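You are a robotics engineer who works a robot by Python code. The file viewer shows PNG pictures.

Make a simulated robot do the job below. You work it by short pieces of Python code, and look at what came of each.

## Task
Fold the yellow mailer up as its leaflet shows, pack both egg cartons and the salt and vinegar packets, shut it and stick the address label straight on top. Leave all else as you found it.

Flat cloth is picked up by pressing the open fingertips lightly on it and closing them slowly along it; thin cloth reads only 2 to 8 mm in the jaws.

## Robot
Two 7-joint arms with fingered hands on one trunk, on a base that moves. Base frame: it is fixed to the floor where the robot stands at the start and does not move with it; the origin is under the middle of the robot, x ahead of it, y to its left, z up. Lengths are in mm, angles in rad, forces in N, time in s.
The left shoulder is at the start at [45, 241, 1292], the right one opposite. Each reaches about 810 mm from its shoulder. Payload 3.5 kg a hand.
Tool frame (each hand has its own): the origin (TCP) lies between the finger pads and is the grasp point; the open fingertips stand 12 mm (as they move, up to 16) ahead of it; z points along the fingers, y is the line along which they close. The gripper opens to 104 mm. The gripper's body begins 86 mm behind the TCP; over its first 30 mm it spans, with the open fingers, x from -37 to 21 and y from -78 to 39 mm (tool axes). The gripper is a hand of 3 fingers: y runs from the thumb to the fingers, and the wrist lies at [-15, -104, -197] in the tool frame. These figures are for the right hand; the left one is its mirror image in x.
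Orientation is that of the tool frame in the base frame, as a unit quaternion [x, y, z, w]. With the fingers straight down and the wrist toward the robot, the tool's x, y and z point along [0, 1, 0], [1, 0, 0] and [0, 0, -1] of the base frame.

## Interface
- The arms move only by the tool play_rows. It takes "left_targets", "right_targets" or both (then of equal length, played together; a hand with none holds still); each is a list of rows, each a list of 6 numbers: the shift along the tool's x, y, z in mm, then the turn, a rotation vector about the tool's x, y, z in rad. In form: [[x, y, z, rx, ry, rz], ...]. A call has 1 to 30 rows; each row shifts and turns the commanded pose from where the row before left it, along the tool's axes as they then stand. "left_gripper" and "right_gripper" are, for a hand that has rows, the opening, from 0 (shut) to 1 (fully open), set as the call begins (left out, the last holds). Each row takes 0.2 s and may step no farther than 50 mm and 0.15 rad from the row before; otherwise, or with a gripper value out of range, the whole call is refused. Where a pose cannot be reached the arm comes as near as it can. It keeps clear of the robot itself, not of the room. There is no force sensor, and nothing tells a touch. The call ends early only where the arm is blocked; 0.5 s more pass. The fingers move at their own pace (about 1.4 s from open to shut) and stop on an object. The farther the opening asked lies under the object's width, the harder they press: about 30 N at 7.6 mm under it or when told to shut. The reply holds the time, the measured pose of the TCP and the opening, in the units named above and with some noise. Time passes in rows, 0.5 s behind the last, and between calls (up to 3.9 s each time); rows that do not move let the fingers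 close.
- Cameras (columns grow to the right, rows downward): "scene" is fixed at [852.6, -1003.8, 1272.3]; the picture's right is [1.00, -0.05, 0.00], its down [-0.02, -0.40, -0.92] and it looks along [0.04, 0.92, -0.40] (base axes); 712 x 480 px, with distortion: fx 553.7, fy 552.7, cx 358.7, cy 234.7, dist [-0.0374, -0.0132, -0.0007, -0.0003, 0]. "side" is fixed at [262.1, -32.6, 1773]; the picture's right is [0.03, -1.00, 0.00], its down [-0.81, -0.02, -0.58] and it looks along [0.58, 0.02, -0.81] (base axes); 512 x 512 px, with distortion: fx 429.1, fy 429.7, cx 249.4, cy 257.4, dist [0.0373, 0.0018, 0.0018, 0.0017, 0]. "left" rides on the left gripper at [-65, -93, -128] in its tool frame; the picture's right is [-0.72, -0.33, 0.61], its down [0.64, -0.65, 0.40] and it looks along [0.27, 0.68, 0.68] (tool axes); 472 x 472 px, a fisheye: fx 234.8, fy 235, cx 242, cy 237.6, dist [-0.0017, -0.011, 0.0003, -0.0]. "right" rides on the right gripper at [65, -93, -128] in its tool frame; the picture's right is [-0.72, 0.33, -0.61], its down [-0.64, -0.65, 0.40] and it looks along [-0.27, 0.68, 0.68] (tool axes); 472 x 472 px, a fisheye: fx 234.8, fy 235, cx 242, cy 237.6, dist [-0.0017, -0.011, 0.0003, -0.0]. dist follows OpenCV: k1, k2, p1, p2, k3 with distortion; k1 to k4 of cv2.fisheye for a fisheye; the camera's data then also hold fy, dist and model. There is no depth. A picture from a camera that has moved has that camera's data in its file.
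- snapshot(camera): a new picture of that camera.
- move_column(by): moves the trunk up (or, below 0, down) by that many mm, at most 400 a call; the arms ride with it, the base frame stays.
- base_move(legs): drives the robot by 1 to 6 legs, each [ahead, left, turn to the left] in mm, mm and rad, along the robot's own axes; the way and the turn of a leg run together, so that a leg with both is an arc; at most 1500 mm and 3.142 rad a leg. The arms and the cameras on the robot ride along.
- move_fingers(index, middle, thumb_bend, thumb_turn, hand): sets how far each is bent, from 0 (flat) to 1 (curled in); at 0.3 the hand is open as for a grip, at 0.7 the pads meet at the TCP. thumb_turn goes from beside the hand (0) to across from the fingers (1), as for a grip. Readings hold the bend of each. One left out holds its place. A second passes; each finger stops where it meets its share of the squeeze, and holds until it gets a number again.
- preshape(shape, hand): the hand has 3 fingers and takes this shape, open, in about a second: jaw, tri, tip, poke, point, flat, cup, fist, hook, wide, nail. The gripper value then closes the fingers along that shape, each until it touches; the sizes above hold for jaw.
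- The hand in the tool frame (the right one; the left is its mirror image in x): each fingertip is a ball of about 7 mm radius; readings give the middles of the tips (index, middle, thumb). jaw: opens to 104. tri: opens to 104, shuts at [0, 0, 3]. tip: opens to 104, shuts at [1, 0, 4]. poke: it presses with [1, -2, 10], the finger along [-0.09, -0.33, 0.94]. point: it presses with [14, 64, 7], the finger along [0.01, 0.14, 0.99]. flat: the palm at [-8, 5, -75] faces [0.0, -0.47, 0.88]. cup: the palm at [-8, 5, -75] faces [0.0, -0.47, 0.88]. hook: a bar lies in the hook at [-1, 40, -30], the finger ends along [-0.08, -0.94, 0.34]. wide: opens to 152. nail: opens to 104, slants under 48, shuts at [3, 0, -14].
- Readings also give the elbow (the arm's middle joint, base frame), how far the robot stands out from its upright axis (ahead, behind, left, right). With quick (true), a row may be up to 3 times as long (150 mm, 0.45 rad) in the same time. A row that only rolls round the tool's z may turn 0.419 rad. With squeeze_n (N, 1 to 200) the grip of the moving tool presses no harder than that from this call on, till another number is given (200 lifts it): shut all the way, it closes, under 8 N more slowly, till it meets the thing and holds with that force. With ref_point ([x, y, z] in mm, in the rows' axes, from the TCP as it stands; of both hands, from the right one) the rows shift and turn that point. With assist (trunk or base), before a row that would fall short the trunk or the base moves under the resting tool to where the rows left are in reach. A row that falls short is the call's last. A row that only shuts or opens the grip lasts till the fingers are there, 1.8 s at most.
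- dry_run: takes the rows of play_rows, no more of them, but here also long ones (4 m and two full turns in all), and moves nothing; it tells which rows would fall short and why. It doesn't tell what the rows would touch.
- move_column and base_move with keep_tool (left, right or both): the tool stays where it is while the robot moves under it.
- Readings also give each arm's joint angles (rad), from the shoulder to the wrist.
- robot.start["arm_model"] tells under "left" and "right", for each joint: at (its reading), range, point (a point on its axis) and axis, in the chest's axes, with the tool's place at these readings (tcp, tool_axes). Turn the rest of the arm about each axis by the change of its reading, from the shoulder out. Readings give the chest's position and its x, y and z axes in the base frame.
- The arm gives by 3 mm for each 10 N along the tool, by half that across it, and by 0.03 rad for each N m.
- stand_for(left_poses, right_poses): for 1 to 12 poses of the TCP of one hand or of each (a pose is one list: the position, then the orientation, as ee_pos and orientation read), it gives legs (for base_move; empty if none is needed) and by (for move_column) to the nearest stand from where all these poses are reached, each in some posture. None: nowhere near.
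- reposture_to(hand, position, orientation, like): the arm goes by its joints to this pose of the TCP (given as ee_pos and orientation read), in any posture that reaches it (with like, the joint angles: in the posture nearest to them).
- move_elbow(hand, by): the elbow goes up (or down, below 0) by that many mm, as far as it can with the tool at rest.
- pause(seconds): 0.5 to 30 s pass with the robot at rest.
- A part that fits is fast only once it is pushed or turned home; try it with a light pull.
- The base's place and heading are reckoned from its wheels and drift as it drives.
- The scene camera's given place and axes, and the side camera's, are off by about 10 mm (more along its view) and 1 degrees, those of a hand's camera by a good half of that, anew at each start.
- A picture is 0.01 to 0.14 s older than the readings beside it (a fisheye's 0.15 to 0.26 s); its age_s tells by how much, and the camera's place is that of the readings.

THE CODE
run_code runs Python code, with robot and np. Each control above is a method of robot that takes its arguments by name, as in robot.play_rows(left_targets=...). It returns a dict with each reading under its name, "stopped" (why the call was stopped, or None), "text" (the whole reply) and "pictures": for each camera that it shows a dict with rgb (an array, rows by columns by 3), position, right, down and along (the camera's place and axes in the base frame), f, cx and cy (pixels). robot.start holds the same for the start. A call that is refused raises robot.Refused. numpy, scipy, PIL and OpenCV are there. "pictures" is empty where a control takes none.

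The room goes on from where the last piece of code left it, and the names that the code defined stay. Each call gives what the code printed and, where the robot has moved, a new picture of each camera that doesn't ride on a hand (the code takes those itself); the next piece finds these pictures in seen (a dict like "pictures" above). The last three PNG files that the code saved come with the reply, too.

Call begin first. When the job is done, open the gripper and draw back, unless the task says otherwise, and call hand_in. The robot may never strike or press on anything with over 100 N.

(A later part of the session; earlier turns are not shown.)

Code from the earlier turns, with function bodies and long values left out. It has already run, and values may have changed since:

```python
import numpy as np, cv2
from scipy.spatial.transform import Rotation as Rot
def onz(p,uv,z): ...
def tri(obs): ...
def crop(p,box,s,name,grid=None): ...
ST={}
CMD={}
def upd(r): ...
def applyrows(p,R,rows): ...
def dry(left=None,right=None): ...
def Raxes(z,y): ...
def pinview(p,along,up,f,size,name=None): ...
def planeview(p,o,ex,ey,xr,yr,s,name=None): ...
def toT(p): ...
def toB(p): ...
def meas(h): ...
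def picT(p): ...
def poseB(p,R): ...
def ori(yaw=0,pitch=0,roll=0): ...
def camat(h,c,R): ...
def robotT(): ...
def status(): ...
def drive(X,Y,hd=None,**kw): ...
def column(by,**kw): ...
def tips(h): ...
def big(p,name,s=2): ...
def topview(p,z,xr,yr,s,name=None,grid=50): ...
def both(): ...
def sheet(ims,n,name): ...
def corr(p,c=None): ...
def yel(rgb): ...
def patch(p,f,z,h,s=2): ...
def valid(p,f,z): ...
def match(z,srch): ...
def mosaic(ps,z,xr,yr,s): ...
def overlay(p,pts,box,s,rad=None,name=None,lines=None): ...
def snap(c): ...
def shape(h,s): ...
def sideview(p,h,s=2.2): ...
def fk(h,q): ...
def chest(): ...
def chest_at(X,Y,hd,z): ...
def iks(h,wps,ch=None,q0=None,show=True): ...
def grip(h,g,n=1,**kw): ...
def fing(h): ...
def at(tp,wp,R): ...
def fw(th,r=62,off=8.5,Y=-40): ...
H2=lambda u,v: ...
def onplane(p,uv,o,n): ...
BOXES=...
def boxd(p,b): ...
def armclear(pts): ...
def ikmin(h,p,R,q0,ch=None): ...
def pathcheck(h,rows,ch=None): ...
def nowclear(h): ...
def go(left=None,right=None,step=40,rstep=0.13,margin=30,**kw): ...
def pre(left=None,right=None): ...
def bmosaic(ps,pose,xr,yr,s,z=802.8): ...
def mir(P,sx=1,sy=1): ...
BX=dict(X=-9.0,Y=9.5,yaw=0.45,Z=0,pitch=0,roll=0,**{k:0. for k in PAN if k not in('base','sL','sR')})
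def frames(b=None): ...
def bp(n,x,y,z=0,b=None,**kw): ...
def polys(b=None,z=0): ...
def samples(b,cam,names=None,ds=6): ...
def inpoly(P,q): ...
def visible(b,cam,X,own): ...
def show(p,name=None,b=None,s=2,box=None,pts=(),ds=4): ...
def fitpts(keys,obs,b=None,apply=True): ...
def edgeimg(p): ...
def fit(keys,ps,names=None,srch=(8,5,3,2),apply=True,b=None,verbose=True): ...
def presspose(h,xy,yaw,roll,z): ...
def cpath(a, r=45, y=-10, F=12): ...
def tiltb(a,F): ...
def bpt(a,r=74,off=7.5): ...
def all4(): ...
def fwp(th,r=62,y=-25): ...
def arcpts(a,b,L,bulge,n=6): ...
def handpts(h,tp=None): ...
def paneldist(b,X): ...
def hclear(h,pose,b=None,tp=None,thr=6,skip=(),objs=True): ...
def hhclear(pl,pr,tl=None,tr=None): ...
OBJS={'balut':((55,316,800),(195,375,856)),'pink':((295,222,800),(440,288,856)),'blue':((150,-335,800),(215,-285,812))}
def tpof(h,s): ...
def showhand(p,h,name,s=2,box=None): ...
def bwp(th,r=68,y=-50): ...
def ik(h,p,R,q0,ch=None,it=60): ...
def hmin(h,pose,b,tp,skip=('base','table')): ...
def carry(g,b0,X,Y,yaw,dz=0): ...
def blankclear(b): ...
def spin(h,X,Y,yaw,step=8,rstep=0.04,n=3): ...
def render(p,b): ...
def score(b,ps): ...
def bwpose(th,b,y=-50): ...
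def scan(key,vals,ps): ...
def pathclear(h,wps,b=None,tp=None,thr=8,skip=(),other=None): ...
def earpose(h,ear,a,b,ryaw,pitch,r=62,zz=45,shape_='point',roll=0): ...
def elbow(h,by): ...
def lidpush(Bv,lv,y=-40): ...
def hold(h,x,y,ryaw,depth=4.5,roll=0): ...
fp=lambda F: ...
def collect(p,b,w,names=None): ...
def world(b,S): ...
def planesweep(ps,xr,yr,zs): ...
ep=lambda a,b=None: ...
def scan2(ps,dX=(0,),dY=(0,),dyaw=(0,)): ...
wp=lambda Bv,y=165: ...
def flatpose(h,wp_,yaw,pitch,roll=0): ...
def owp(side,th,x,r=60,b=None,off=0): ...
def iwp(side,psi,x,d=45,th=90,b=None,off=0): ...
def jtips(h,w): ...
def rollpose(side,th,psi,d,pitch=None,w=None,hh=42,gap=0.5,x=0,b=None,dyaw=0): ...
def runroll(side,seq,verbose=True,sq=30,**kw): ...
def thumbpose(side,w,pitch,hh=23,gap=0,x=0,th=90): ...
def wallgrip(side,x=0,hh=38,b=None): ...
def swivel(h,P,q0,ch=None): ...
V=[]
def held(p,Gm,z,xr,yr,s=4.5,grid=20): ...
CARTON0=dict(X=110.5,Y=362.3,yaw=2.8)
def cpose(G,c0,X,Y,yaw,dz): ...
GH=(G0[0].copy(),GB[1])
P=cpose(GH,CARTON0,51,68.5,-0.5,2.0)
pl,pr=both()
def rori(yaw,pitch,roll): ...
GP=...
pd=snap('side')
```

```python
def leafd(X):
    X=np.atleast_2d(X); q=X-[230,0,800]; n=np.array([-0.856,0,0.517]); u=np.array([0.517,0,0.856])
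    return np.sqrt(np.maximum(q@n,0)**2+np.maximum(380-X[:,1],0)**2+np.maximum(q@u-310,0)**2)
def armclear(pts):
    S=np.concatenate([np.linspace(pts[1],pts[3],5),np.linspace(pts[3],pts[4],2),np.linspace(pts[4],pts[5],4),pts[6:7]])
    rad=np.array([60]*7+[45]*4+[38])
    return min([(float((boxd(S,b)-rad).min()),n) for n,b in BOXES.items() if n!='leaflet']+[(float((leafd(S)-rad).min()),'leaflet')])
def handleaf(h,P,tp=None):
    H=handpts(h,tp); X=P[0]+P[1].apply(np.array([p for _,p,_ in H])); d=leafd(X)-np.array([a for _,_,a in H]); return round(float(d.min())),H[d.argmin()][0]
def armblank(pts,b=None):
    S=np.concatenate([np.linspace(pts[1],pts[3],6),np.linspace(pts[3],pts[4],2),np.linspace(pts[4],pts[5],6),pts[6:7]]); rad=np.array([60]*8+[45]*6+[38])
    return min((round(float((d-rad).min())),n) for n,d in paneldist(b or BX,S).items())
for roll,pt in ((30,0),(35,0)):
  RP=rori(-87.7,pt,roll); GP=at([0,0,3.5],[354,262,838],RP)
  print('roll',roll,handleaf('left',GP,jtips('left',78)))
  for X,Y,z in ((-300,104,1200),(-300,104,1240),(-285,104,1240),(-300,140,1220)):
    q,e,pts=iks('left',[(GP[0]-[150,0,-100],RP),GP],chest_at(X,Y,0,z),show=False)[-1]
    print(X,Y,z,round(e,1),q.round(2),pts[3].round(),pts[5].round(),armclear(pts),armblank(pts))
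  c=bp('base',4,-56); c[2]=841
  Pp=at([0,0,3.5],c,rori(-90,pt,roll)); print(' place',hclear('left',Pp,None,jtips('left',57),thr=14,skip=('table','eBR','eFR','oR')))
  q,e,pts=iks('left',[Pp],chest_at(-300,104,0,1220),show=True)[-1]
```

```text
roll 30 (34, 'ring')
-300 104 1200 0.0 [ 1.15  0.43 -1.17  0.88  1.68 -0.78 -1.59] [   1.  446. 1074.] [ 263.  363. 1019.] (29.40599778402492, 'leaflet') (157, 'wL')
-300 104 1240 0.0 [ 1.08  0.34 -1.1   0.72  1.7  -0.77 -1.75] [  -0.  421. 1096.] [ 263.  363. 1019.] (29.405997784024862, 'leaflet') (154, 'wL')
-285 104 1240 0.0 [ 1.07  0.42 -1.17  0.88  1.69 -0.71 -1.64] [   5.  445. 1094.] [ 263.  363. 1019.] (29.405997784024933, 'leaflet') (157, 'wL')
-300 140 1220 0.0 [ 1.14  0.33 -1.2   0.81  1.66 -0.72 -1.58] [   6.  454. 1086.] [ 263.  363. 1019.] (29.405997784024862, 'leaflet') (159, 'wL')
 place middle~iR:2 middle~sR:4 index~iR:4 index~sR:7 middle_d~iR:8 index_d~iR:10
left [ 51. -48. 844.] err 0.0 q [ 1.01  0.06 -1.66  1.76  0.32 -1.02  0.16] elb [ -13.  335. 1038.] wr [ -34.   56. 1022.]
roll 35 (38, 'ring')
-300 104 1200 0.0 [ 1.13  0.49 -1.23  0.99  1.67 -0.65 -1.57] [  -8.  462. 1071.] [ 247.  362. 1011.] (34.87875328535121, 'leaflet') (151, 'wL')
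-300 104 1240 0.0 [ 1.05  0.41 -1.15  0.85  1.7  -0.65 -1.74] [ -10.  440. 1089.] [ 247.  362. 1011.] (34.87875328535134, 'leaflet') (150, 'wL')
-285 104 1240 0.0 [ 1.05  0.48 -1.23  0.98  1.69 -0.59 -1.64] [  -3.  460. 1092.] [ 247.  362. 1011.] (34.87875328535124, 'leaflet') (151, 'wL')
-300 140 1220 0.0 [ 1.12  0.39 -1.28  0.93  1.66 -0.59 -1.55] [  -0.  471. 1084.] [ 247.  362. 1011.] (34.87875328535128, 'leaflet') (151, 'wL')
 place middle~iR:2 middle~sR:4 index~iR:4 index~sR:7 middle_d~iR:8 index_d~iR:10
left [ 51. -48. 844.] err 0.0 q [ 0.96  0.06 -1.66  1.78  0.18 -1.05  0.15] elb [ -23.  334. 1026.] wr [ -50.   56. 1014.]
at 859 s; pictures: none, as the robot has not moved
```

```python
RP=rori(-87.7,0,32)
WL=[(np.array([30,200,985.]),rori(-90,0,15)),(np.array([60,290,990.]),RP)]
WR=[(np.array([0,-190,975.]),ori(80,0)),(np.array([-30,-245,1000.]),ori(55,0))]
pathclear('left',WL,None,None,25); pathclear('right',WR,None,None,25); pre(left=WL,right=WR)
go(left=WL,right=WR,step=30,lg=0.75,rg=0.7,margin=45)
status()
drive(-296,104,None)
column(-50)
status(); print(nowclear('left'),nowclear('right'))
pl,pr=both()
sheet([show(pl,None),show(pr,None)],2,'a.png')
```

```text
left path: [] other hand (74, 'middle', 'middle')
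right path: [] other hand (72, 'middle', 'middle')
left ((210.41617414964495, 'printer'), np.float64(3.69224934920251e-13), array([-168.,  609., 1281.]), array([ 1.72,  1.14, -2.12,  2.23,  0.85, -0.39, -0.25]))
right ((86.23251947828277, 'wallR'), np.float64(5.251879103685958e-13), array([-336., -371., 1095.]), array([-0.17,  0.85,  0.42,  2.16,  1.43, -1.5 , -0.67]))
every row is in reach
left at [ 58.5 290.3 988.4] err [-1.5  0.3 -1.6] rot [-0.003 -0.003  0.006] w 78.1
right at [ -33.9 -245.3  999.7] err [-3.9 -0.3 -0.3] rot [-0.001 -0.002 -0.006] w 75.4
t 861.5 robot -363 105 0.3 chest [-337.  105. 1286.]
left [ 58.5 290.3 988.4] z [ 0.53  0.02 -0.85] y [ 0.05 -1.    0.  ] w 78.1 elb [-169.  609. 1278.] q [1.669, 1.147, -2.075, 2.232, 0.831, -0.408, -0.244]
right [ -33.9 -245.3  999.7] z [ 0. -0. -1.] y [ 0.58  0.82 -0.  ] w 75.4 elb [-340. -365. 1088.] q [-0.187, 0.833, 0.445, 2.169, 1.415, -1.517, -0.667]
t 864.0 robot -295 104 0.1 chest [-258.  104. 1236.]
left [125.5 289.2 940.7] z [ 0.53  0.03 -0.85] y [ 0.05 -1.   -0.  ] w 78.1 elb [-122.  619. 1173.] q [1.176, 1.215, -1.484, 2.276, 0.951, -0.588, -0.489]
right [  32.8 -245.6  949.9] z [-0. -0. -1.] y [ 0.58  0.82 -0.  ] w 75.4 elb [-279. -384. 1067.] q [-0.293, 0.929, 0.489, 2.204, 1.478, -1.396, -0.654]
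(160.52579671377694, 'printer') (74.59405151832118, 'wallR')
at 865 s; pictures: scene, side, a.png
```

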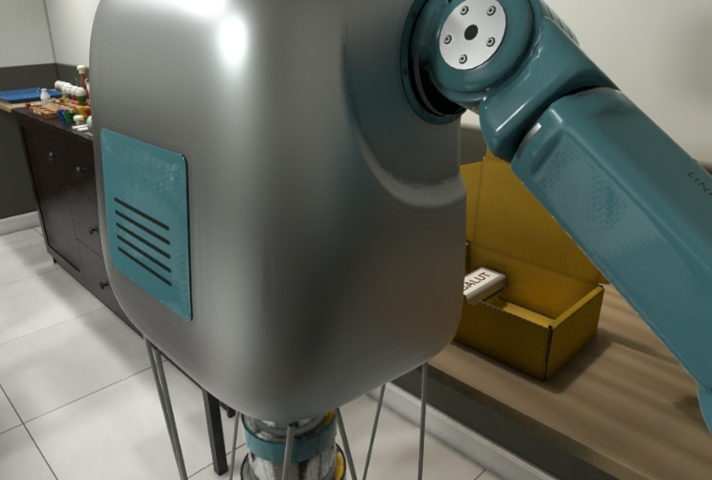

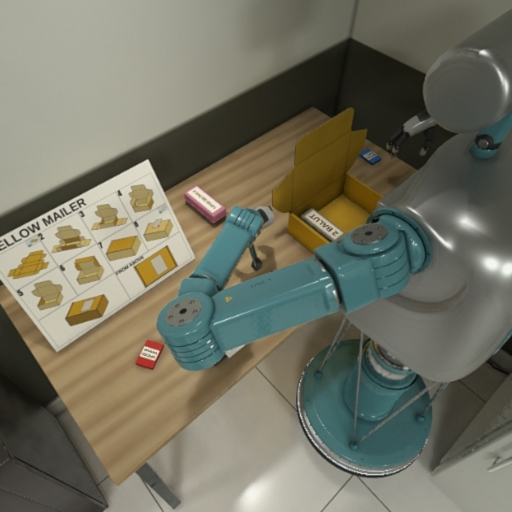

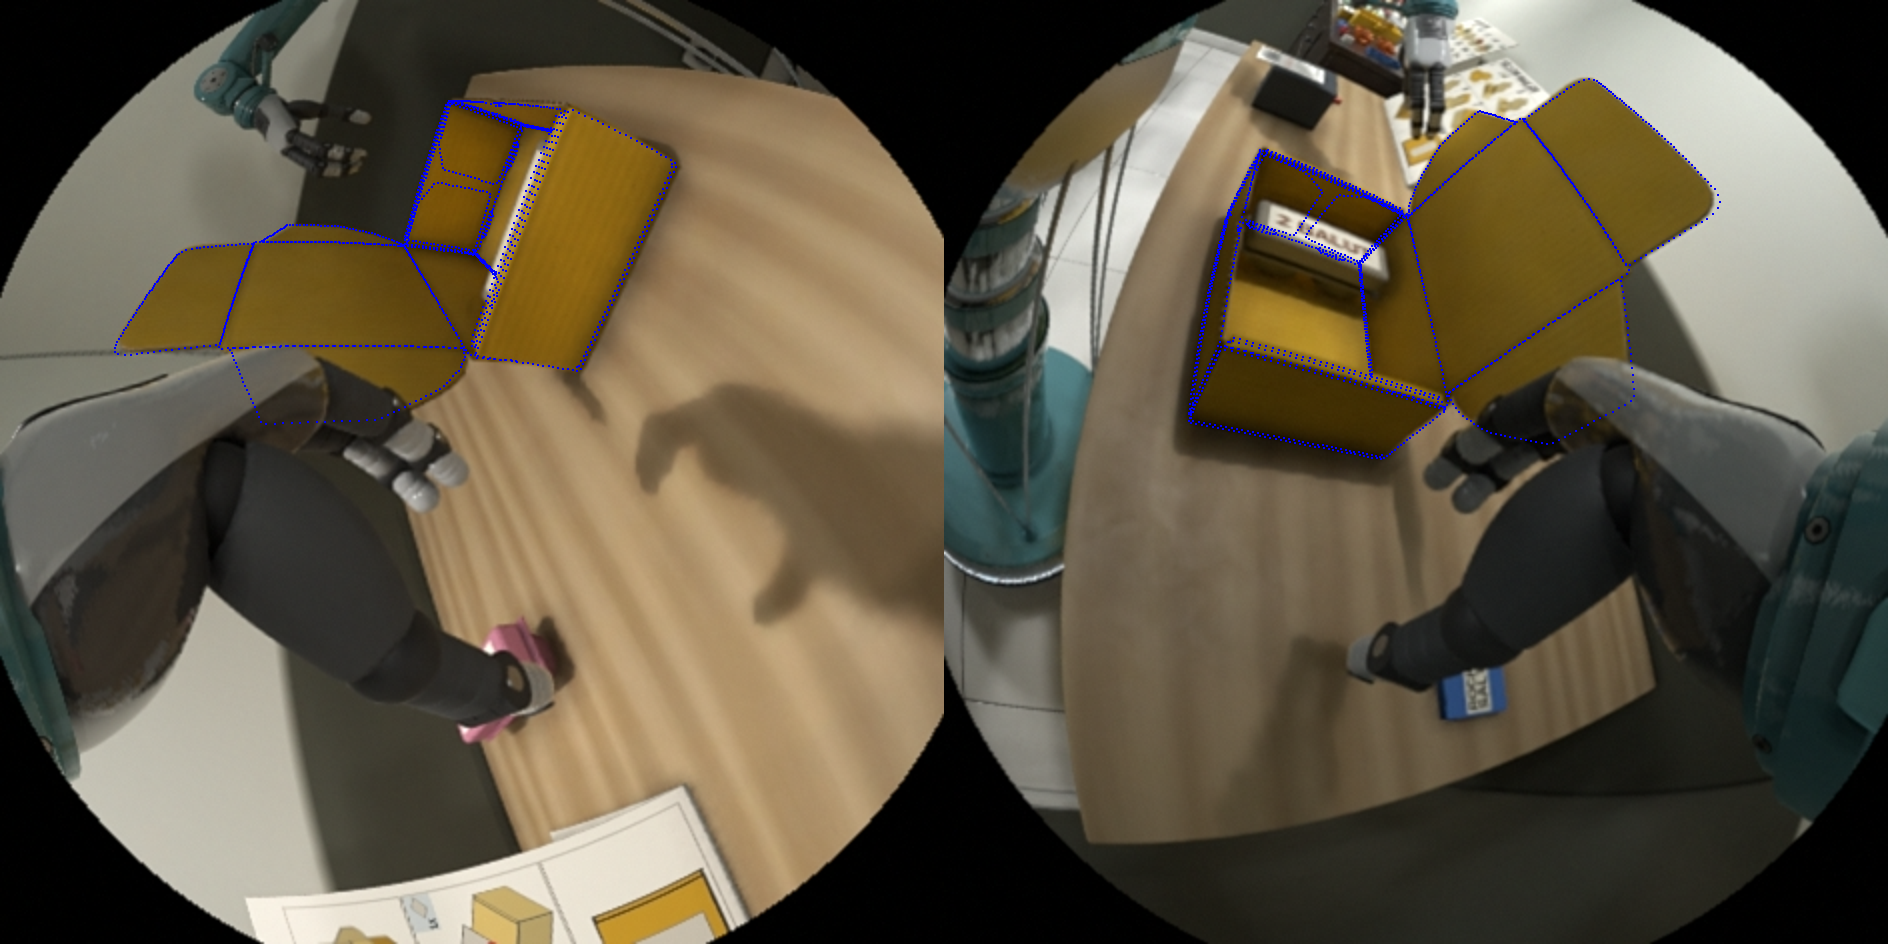

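```python
fit(['X','Y','yaw'],[pl,pr],srch=(4,3,2))
GP=at([0,0,3.5],[354,262,838],RP)
W=[(np.array([230,275,925.]),RP),(GP[0]+[-28,0,62],RP)]
pathclear('left',W,None,None,25); pre(left=W+[GP]); print(handleaf('left',W[-1]))
go(left=W[0],step=25,margin=25); upd(robot.pause(seconds=0.5)); pa=snap('left')
go(left=W[1],step=20,margin=25); upd(robot.pause(seconds=0.5)); pb=snap('left')
sheet([topview(v,853,(260,450),(200,330),4.5,grid=20) for v in (pa,pb)],2,'a.png'); big(pb,'b.png')
```

```text
{'X': 49.0, 'Y': 8.6, 'yaw': -0.0} n 1757 med 0.5
left path: [] other hand (425, 'index', 'index')
left ((31.669952662849255, 'leaflet'), np.float64(5.461380587488811e-13), array([  10.,  461., 1104.]), array([ 1.17,  0.49, -1.38,  0.97,  1.82, -0.59, -1.62]))
every row is in reach
(57, 'thumb')
left at [230.  277.4 923.2] err [-0.   2.4 -1.8] rot [0.    0.003 0.002] w 78.1
left at [322.7 262.2 901.1] err [-1.4  0.3 -1.9] rot [-0.     0.005 -0.001] w 78.1
at 869 s; pictures: scene, side, a.png, b.png
```

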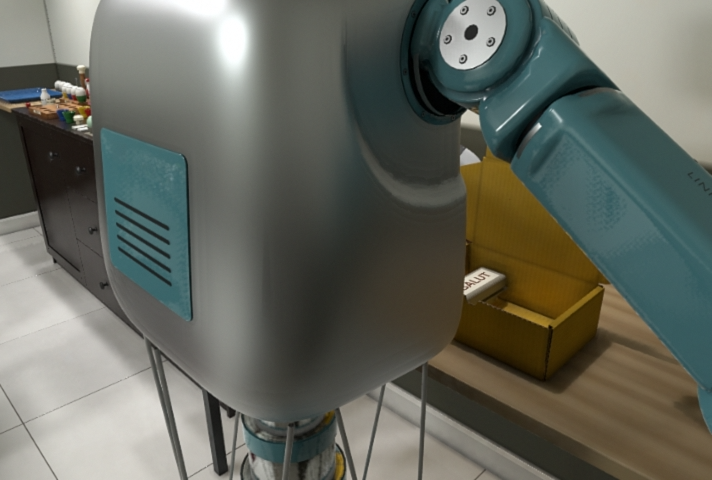

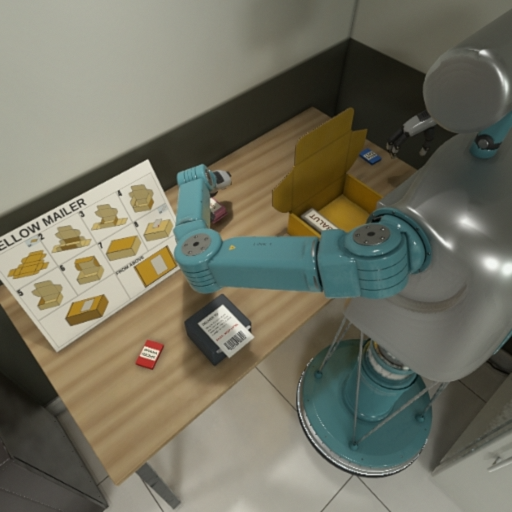

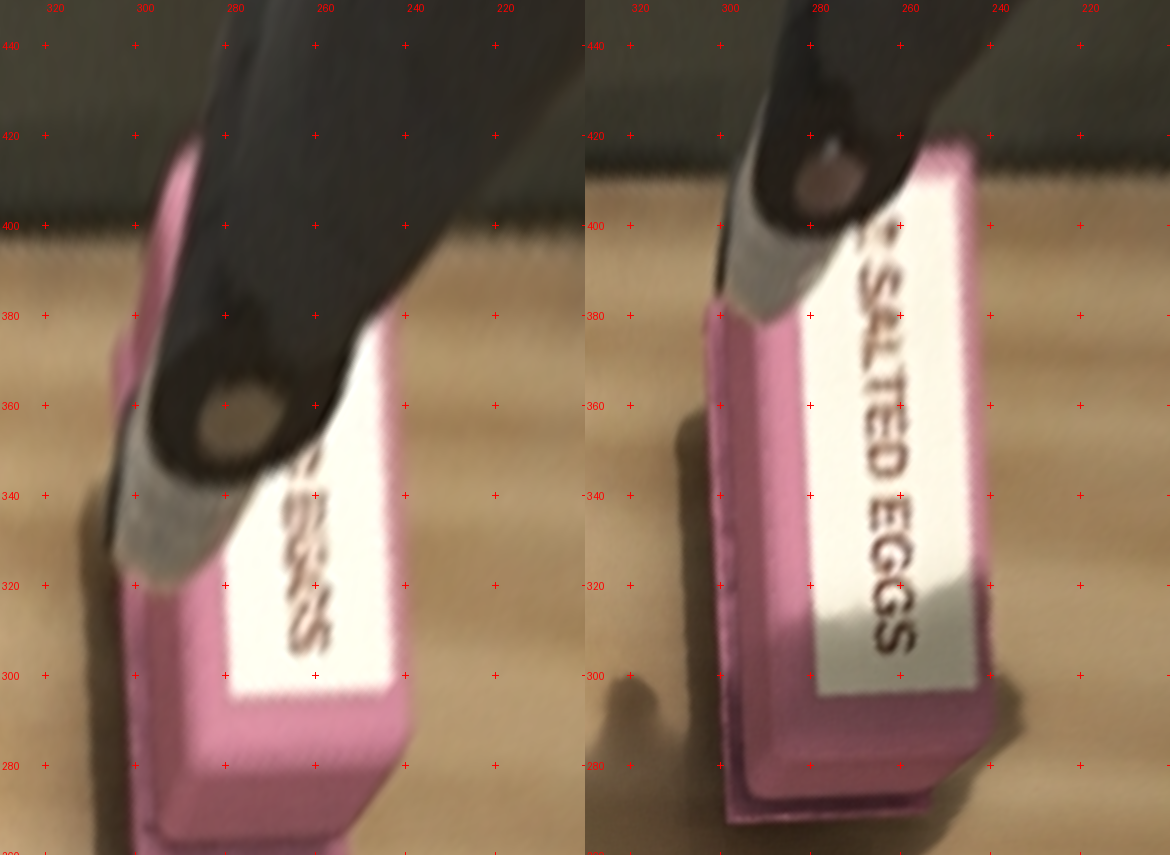

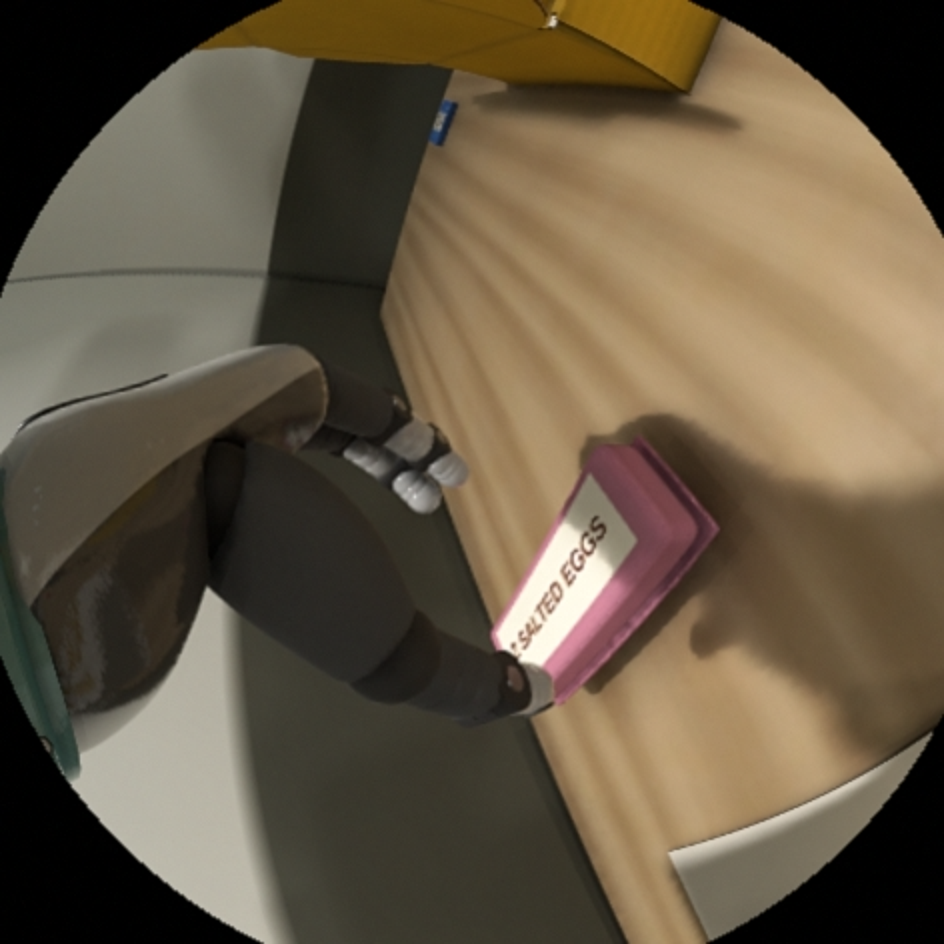

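```python
RP=rori(-87.5,0,32); GP=at([0,0,3.5],[355,262,840.5],RP)
go(left=GP,step=12,margin=25); print(tips('left'))
r=upd(robot.play_rows(left_targets=[[0]*6],left_gripper=0,squeeze_n=7.5)); upd(robot.pause(seconds=0.8))
print(ST['left_width'],ST['left_fingertips']); G1=meas('left'); p0=snap('left')
go(left=(GP[0]+[-3,0,22],GP[1]),step=7,margin=25); upd(robot.pause(seconds=0.5)); p1=snap('left'); print(ST['left_width'])
sheet([held(q,G1,853,(260,450),(200,330)) for q in (p0,p1)],2,'a.png'); print(G1[0])
```

```text
left at [352.7 262.7 840.5] err [-0.4  0.8 -3. ] rot [-0.001  0.003  0.003] w 78.1
left clearance now (31.05715137478839, 'leaflet') [   8.  461. 1099.]
[[352.357 216.744 834.517]
 [366.298 217.096 843.532]
 [352.193 310.039 838.184]]
46.6 [[-6.5, 30.0, 3.5], [11.2, 30.8, 4.0], [-0.9, -32.4, 3.5]]
left at [349.3 262.8 862.8] err [-0.9  0.9 -2.7] rot [0.    0.002 0.005] w 46.3
left clearance now (41.577662092559535, 'leaflet') [   8.  473. 1116.]
46.3
[352.804 262.647 840.9  ]
at 875 s; pictures: scene, side, a.png
```

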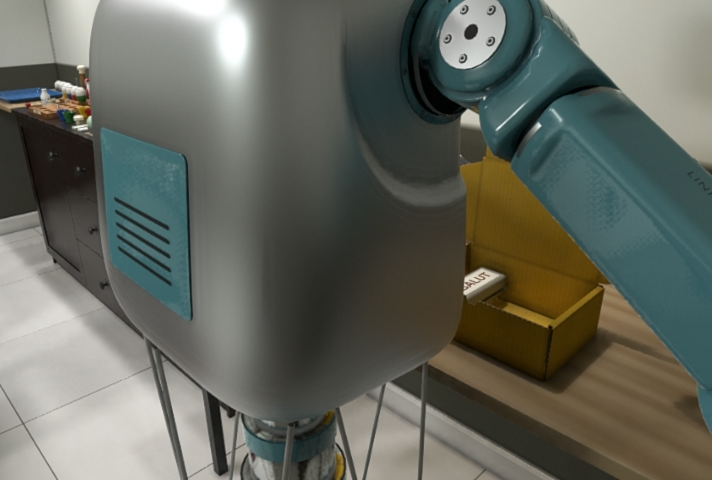

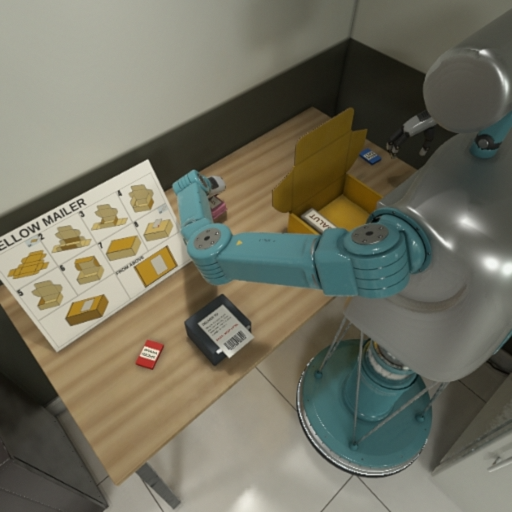

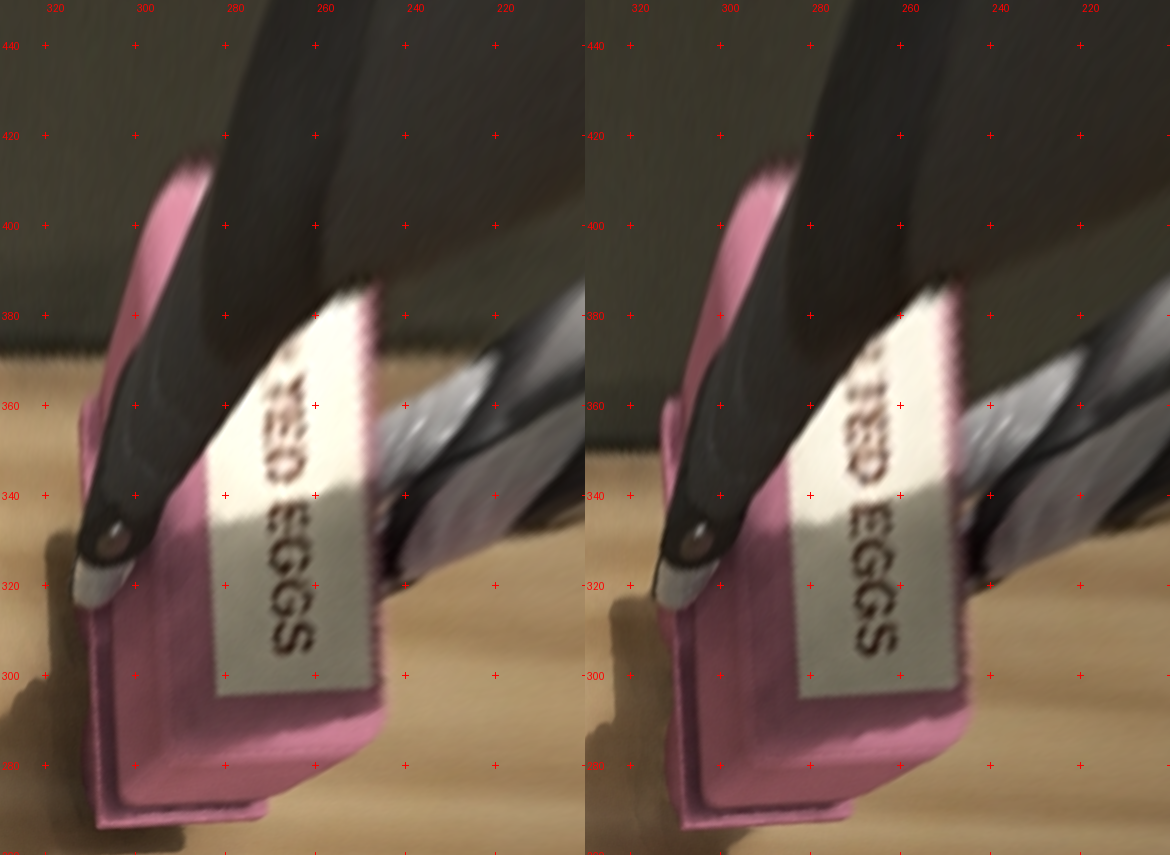

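```python
C1=dict(X=353.5,Y=264.5,yaw=2.5); GH=(G1[0].copy(),GP[1]); del OBJS['pink']
W=[cpose(GH,C1,320,266,2.5,60),cpose(GH,C1,250,275,1.5,100),cpose(GH,C1,170,285,0,112)]
pathclear('left',W,None,None,25); pre(left=W)
go(left=W,step=16,rstep=0.04,margin=25)
drive(-350,104,None)
status()
Rk=cpose(GH,C1,0,0,0,0)[1]
W=[cpose(GH,C1,40,265,0,112),cpose(GH,C1,35,100,0,112),cpose(GH,C1,38,-40,0,112),cpose(GH,C1,48,-46,0,100)]
pathclear('left',W,None,None,20,(),CMD['right']); pre(left=W+[cpose(GH,C1,52,-46,0,3)])
```

```text
left path: [] other hand (432, 'index', 'index')
left ((60.80229328732587, 'leaflet'), np.float64(7.505822925641232e-13), array([ -92.,  604., 1179.]), array([ 1.31,  1.12, -1.52,  2.11,  1.22, -0.59, -0.72]))
every row is in reach
left at [168.6 282.7 952. ] err [-0.6 -0.4 -0.9] rot [ 0.003  0.002 -0.   ] w 46.1
t 879.4 robot -349 103 0.1 chest [-312.  104. 1237.]
left [114.2 284.2 951.7] z [ 0.53  0.   -0.85] y [-0. -1. -0.] w 46.1 elb [-148.  605. 1173.] q [1.269, 1.115, -1.477, 2.105, 1.229, -0.607, -0.733]
right [ -21.8 -246.   950.2] z [-0. -0. -1.] y [ 0.58  0.82 -0.  ] w 75.4 elb [-333. -383. 1070.] q [-0.291, 0.927, 0.485, 2.203, 1.477, -1.396, -0.656]
left path: [] other hand (95, 'index', 'index')
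left ((114.06987854137634, 'printer'), np.float64(4.539365372294374e-13), array([ -61.,  335., 1041.]), array([ 0.98,  0.06, -1.59,  1.63,  0.31, -0.92,  0.02]))
every row is in reach
at 879 s; pictures: scene, side
```

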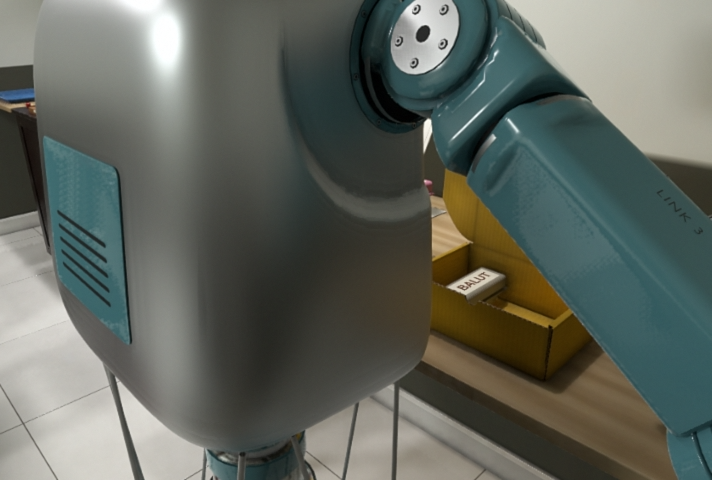

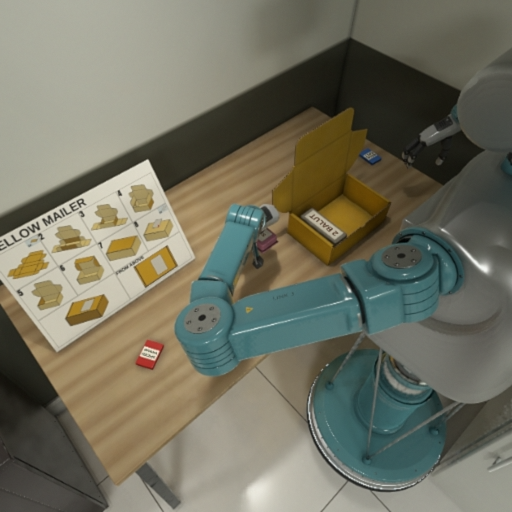

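```python
go(left=W,step=16,rstep=0.04)
pl,pr=both()
fit(['X','Y','yaw'],[pl,pr],srch=(4,3,2))
sheet([show(pl,None),show(pr,None)],2,'a.png')
held(pl,G1,853,(260,450),(200,330)).save('b.png'); print(ST['left_width']); status()
```

```text
left at [ 48.6 -49.3 941.1] err [ 1.4 -1.5  0.2] rot [-0.003 -0.     0.001] w 46.1
{'X': 48.9, 'Y': 9.3, 'yaw': -0.3} n 1042 med 0.52
46.1
t 886.1 robot -349 103 0.1 chest [-313.  105. 1237.]
left [ 48.5 -48.9 941.2] z [ 0.53 -0.   -0.85] y [ 0. -1.  0.] w 46.1 elb [ -35.  337. 1077.] q [1.126, 0.052, -1.477, 1.827, 0.473, -1.145, 0.009]
right [ -21.6 -246.1  949.9] z [-0. -0. -1.] y [ 0.58  0.82 -0.  ] w 75.4 elb [-333. -383. 1070.] q [-0.291, 0.927, 0.487, 2.204, 1.478, -1.396, -0.656]
at 886 s; pictures: scene, side, a.png, b.png
```

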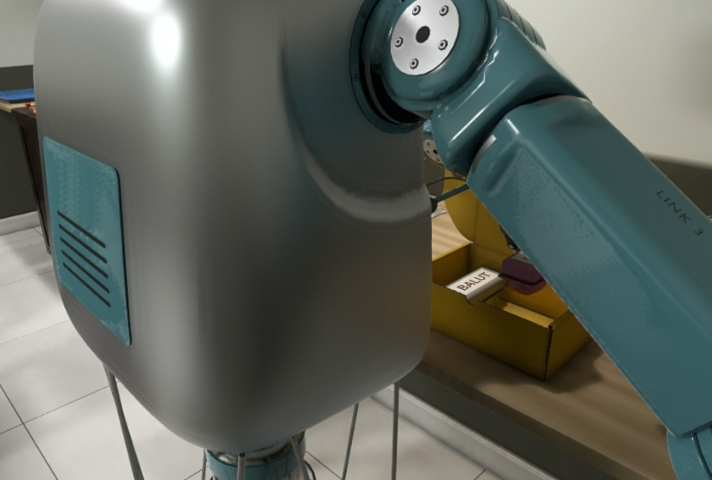

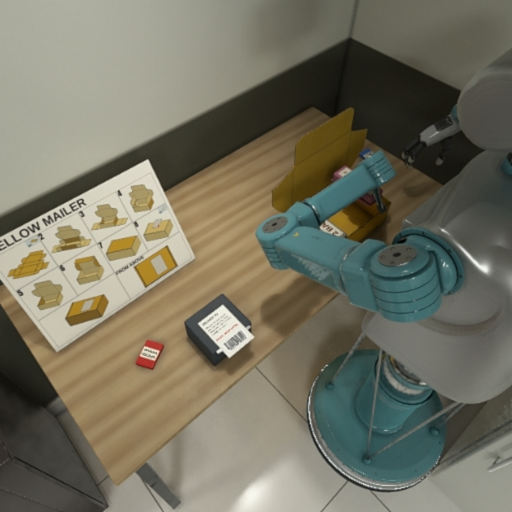

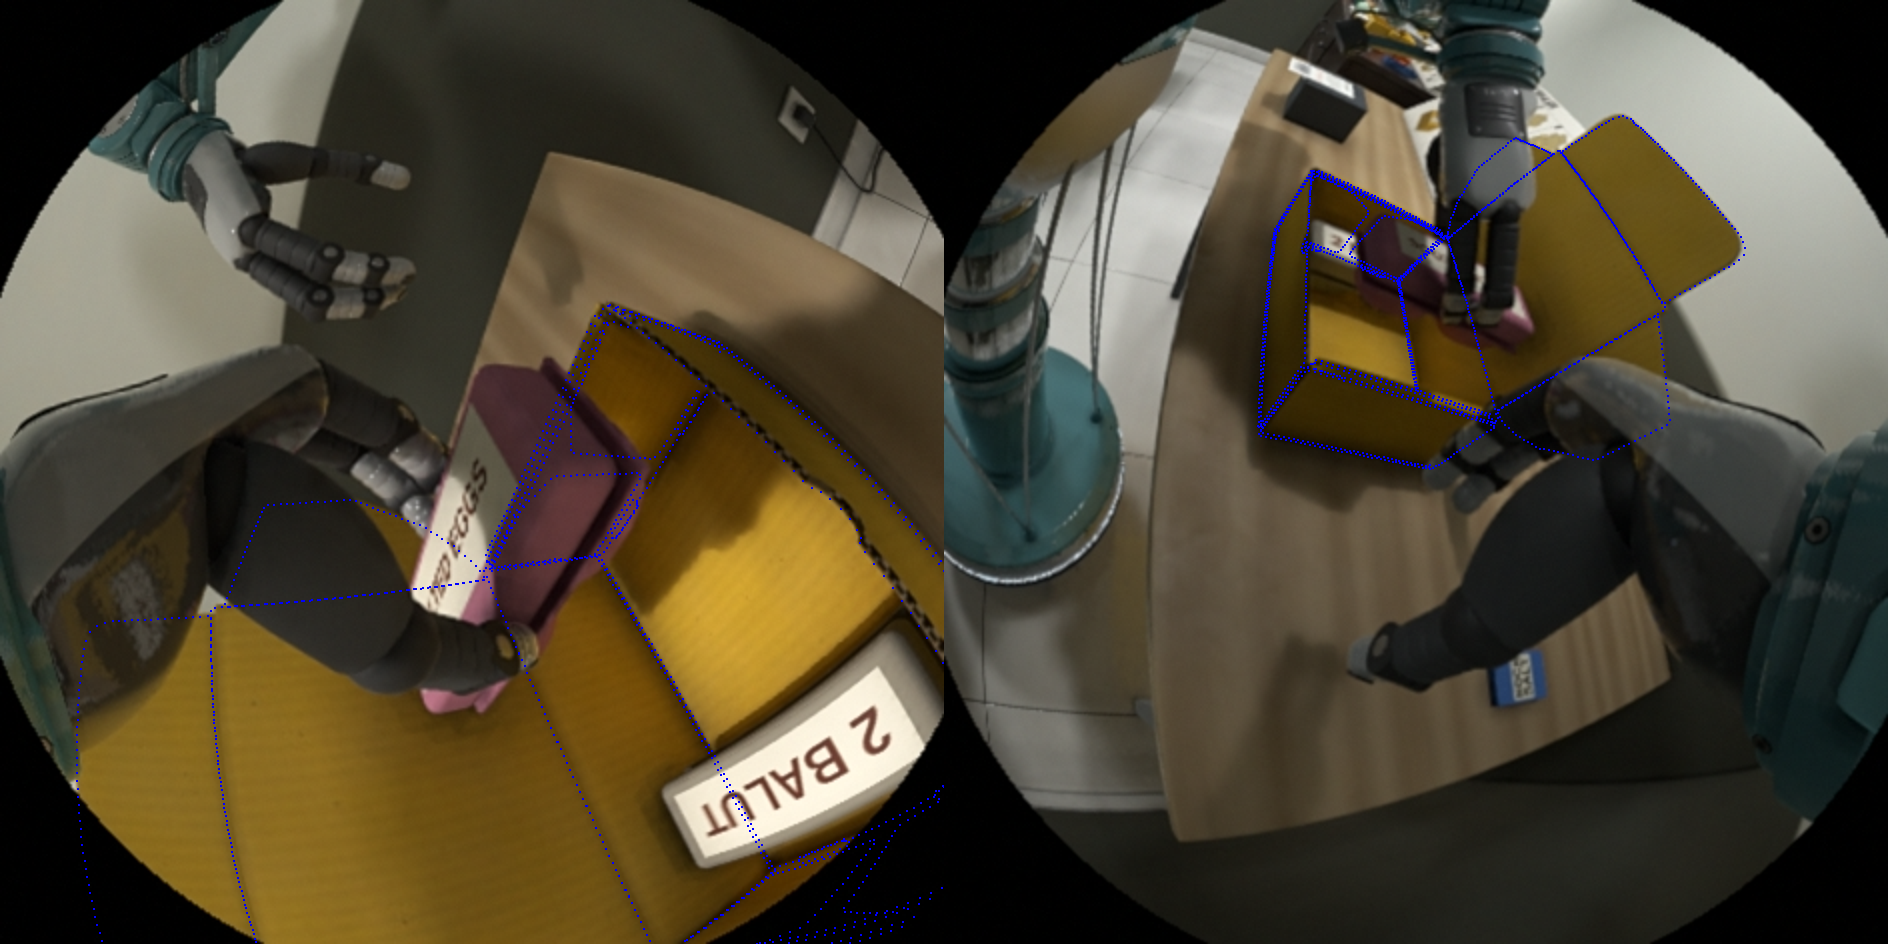

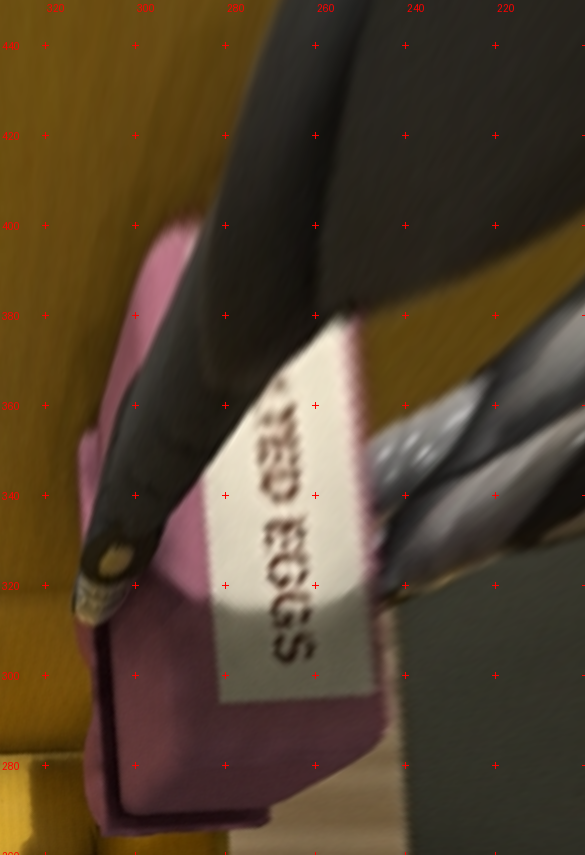

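```python
W=[cpose(GH,C1,49.5,-45,0,65),cpose(GH,C1,50.5,-45,0,13)]
print(hclear('left',W[-1],thr=14))
go(left=W,step=11,squeeze_n=9.5)
pl,pr=both()
fit(['X','Y','yaw'],[pl,pr],srch=(4,3,2))
sheet([show(pl,None),show(pr,None)],2,'a.png')
held(pl,G1,853,(260,450),(200,330)).save('b.png'); print(ST['left_width'])
```

```text
middle~iR:5 middle~sR:6 index~iR:6 index~sR:8 index~eFR:10 middle_d~iR:12 middle~oR:12 middle~eBR:13 middle~eFR:14 index_d~iR:14 index~oR:14
left at [ 51.6 -48.1 854. ] err [ 1.9 -1.3  0.1] rot [-0.005 -0.003 -0.002] w 45.5
{'X': 50.1, 'Y': 9.2, 'yaw': 0.0} n 946 med 0.47
45.3
at 889 s; pictures: scene, side, a.png, b.png
```

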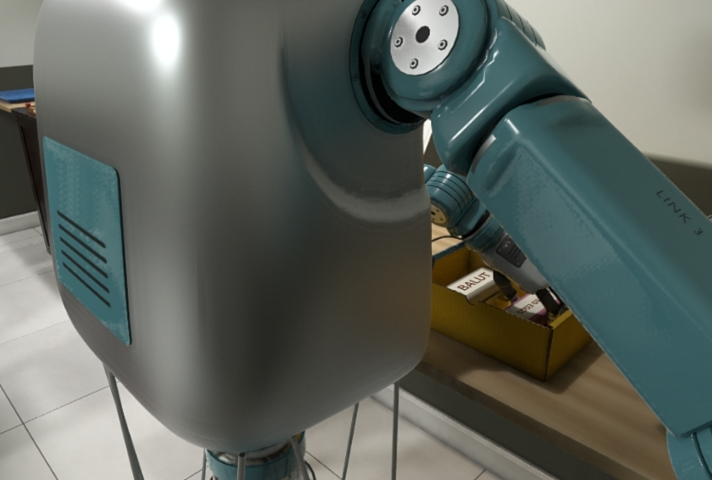

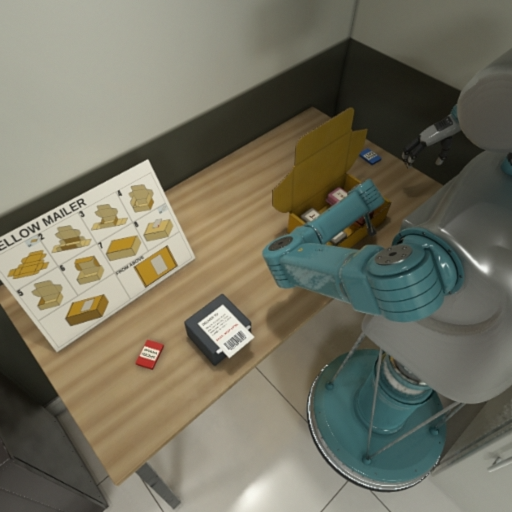

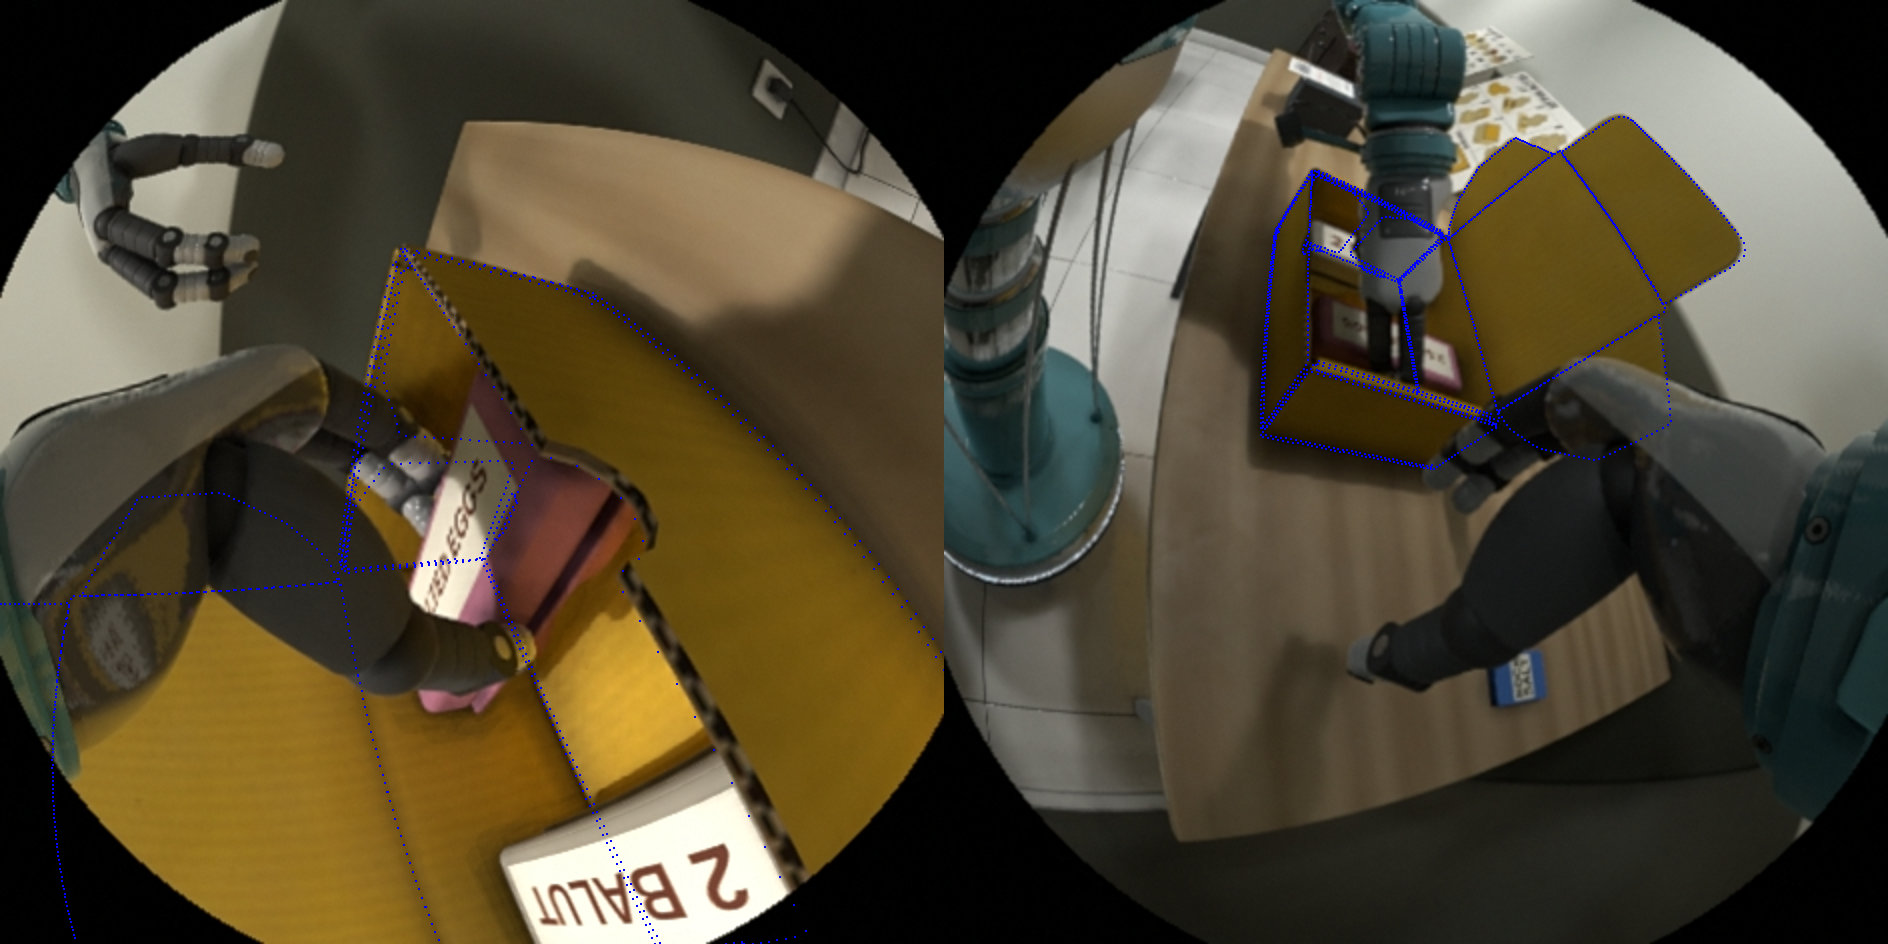

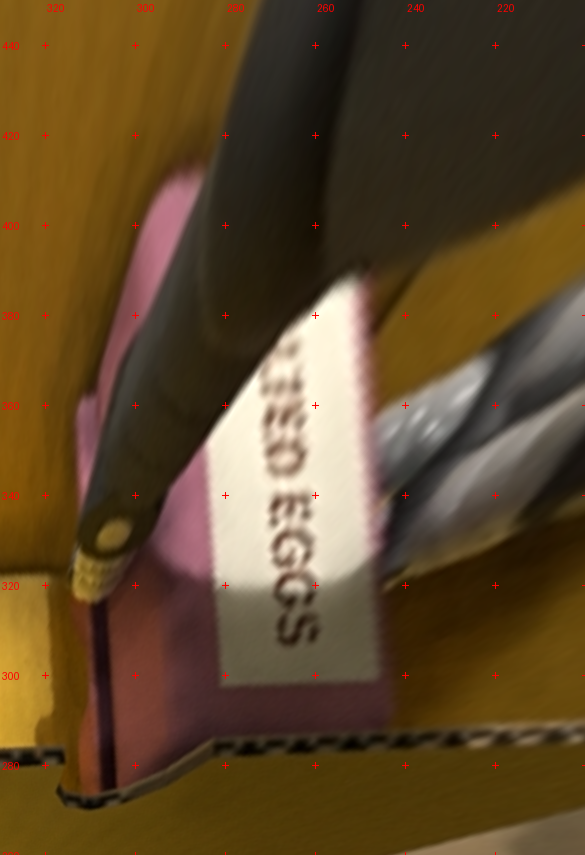

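```python
P=cpose(GH,C1,51,-45,0,2.0)
go(left=P,step=2.5)
grip('left',56/104,4,squeeze_n=30); print(ST['left_width'])
go(left=[(P[0]+[-6,1,30],P[1]),(P[0]+[-14,3,100],P[1])],step=12)
OBJS['pink']=((-19,-75,802),(125,-19,856))
Pv=camat('left',[-25,110,1060],ori(-90,0))
go(left=Pv,step=25,rstep=0.1)
pl,pr=both()
fit(['X','Y','yaw'],[pl,pr],srch=(4,3,2))
sheet([show(pl,None),topview(pl,856,(-45,155),(-80,120),4.72,grid=20)],2,'a.png')
```

```text
left at [ 50.6 -47.7 844.6] err [ 0.3 -0.9  1.7] rot [-0.004  0.     0.   ] w 45.5
58.5
left at [ 38.7 -43.5 944.1] err [2.5 0.3 1.2] rot [-0.004  0.    -0.001] w 57.1
left at [ 41.5  15.  933. ] err [ 1.5 -2.   1. ] rot [-0.002  0.001 -0.003] w 57.1
{'X': 48.9, 'Y': 4.5, 'yaw': 0.1} n 1310 med 0.45
at 897 s; pictures: scene, side, a.png
```

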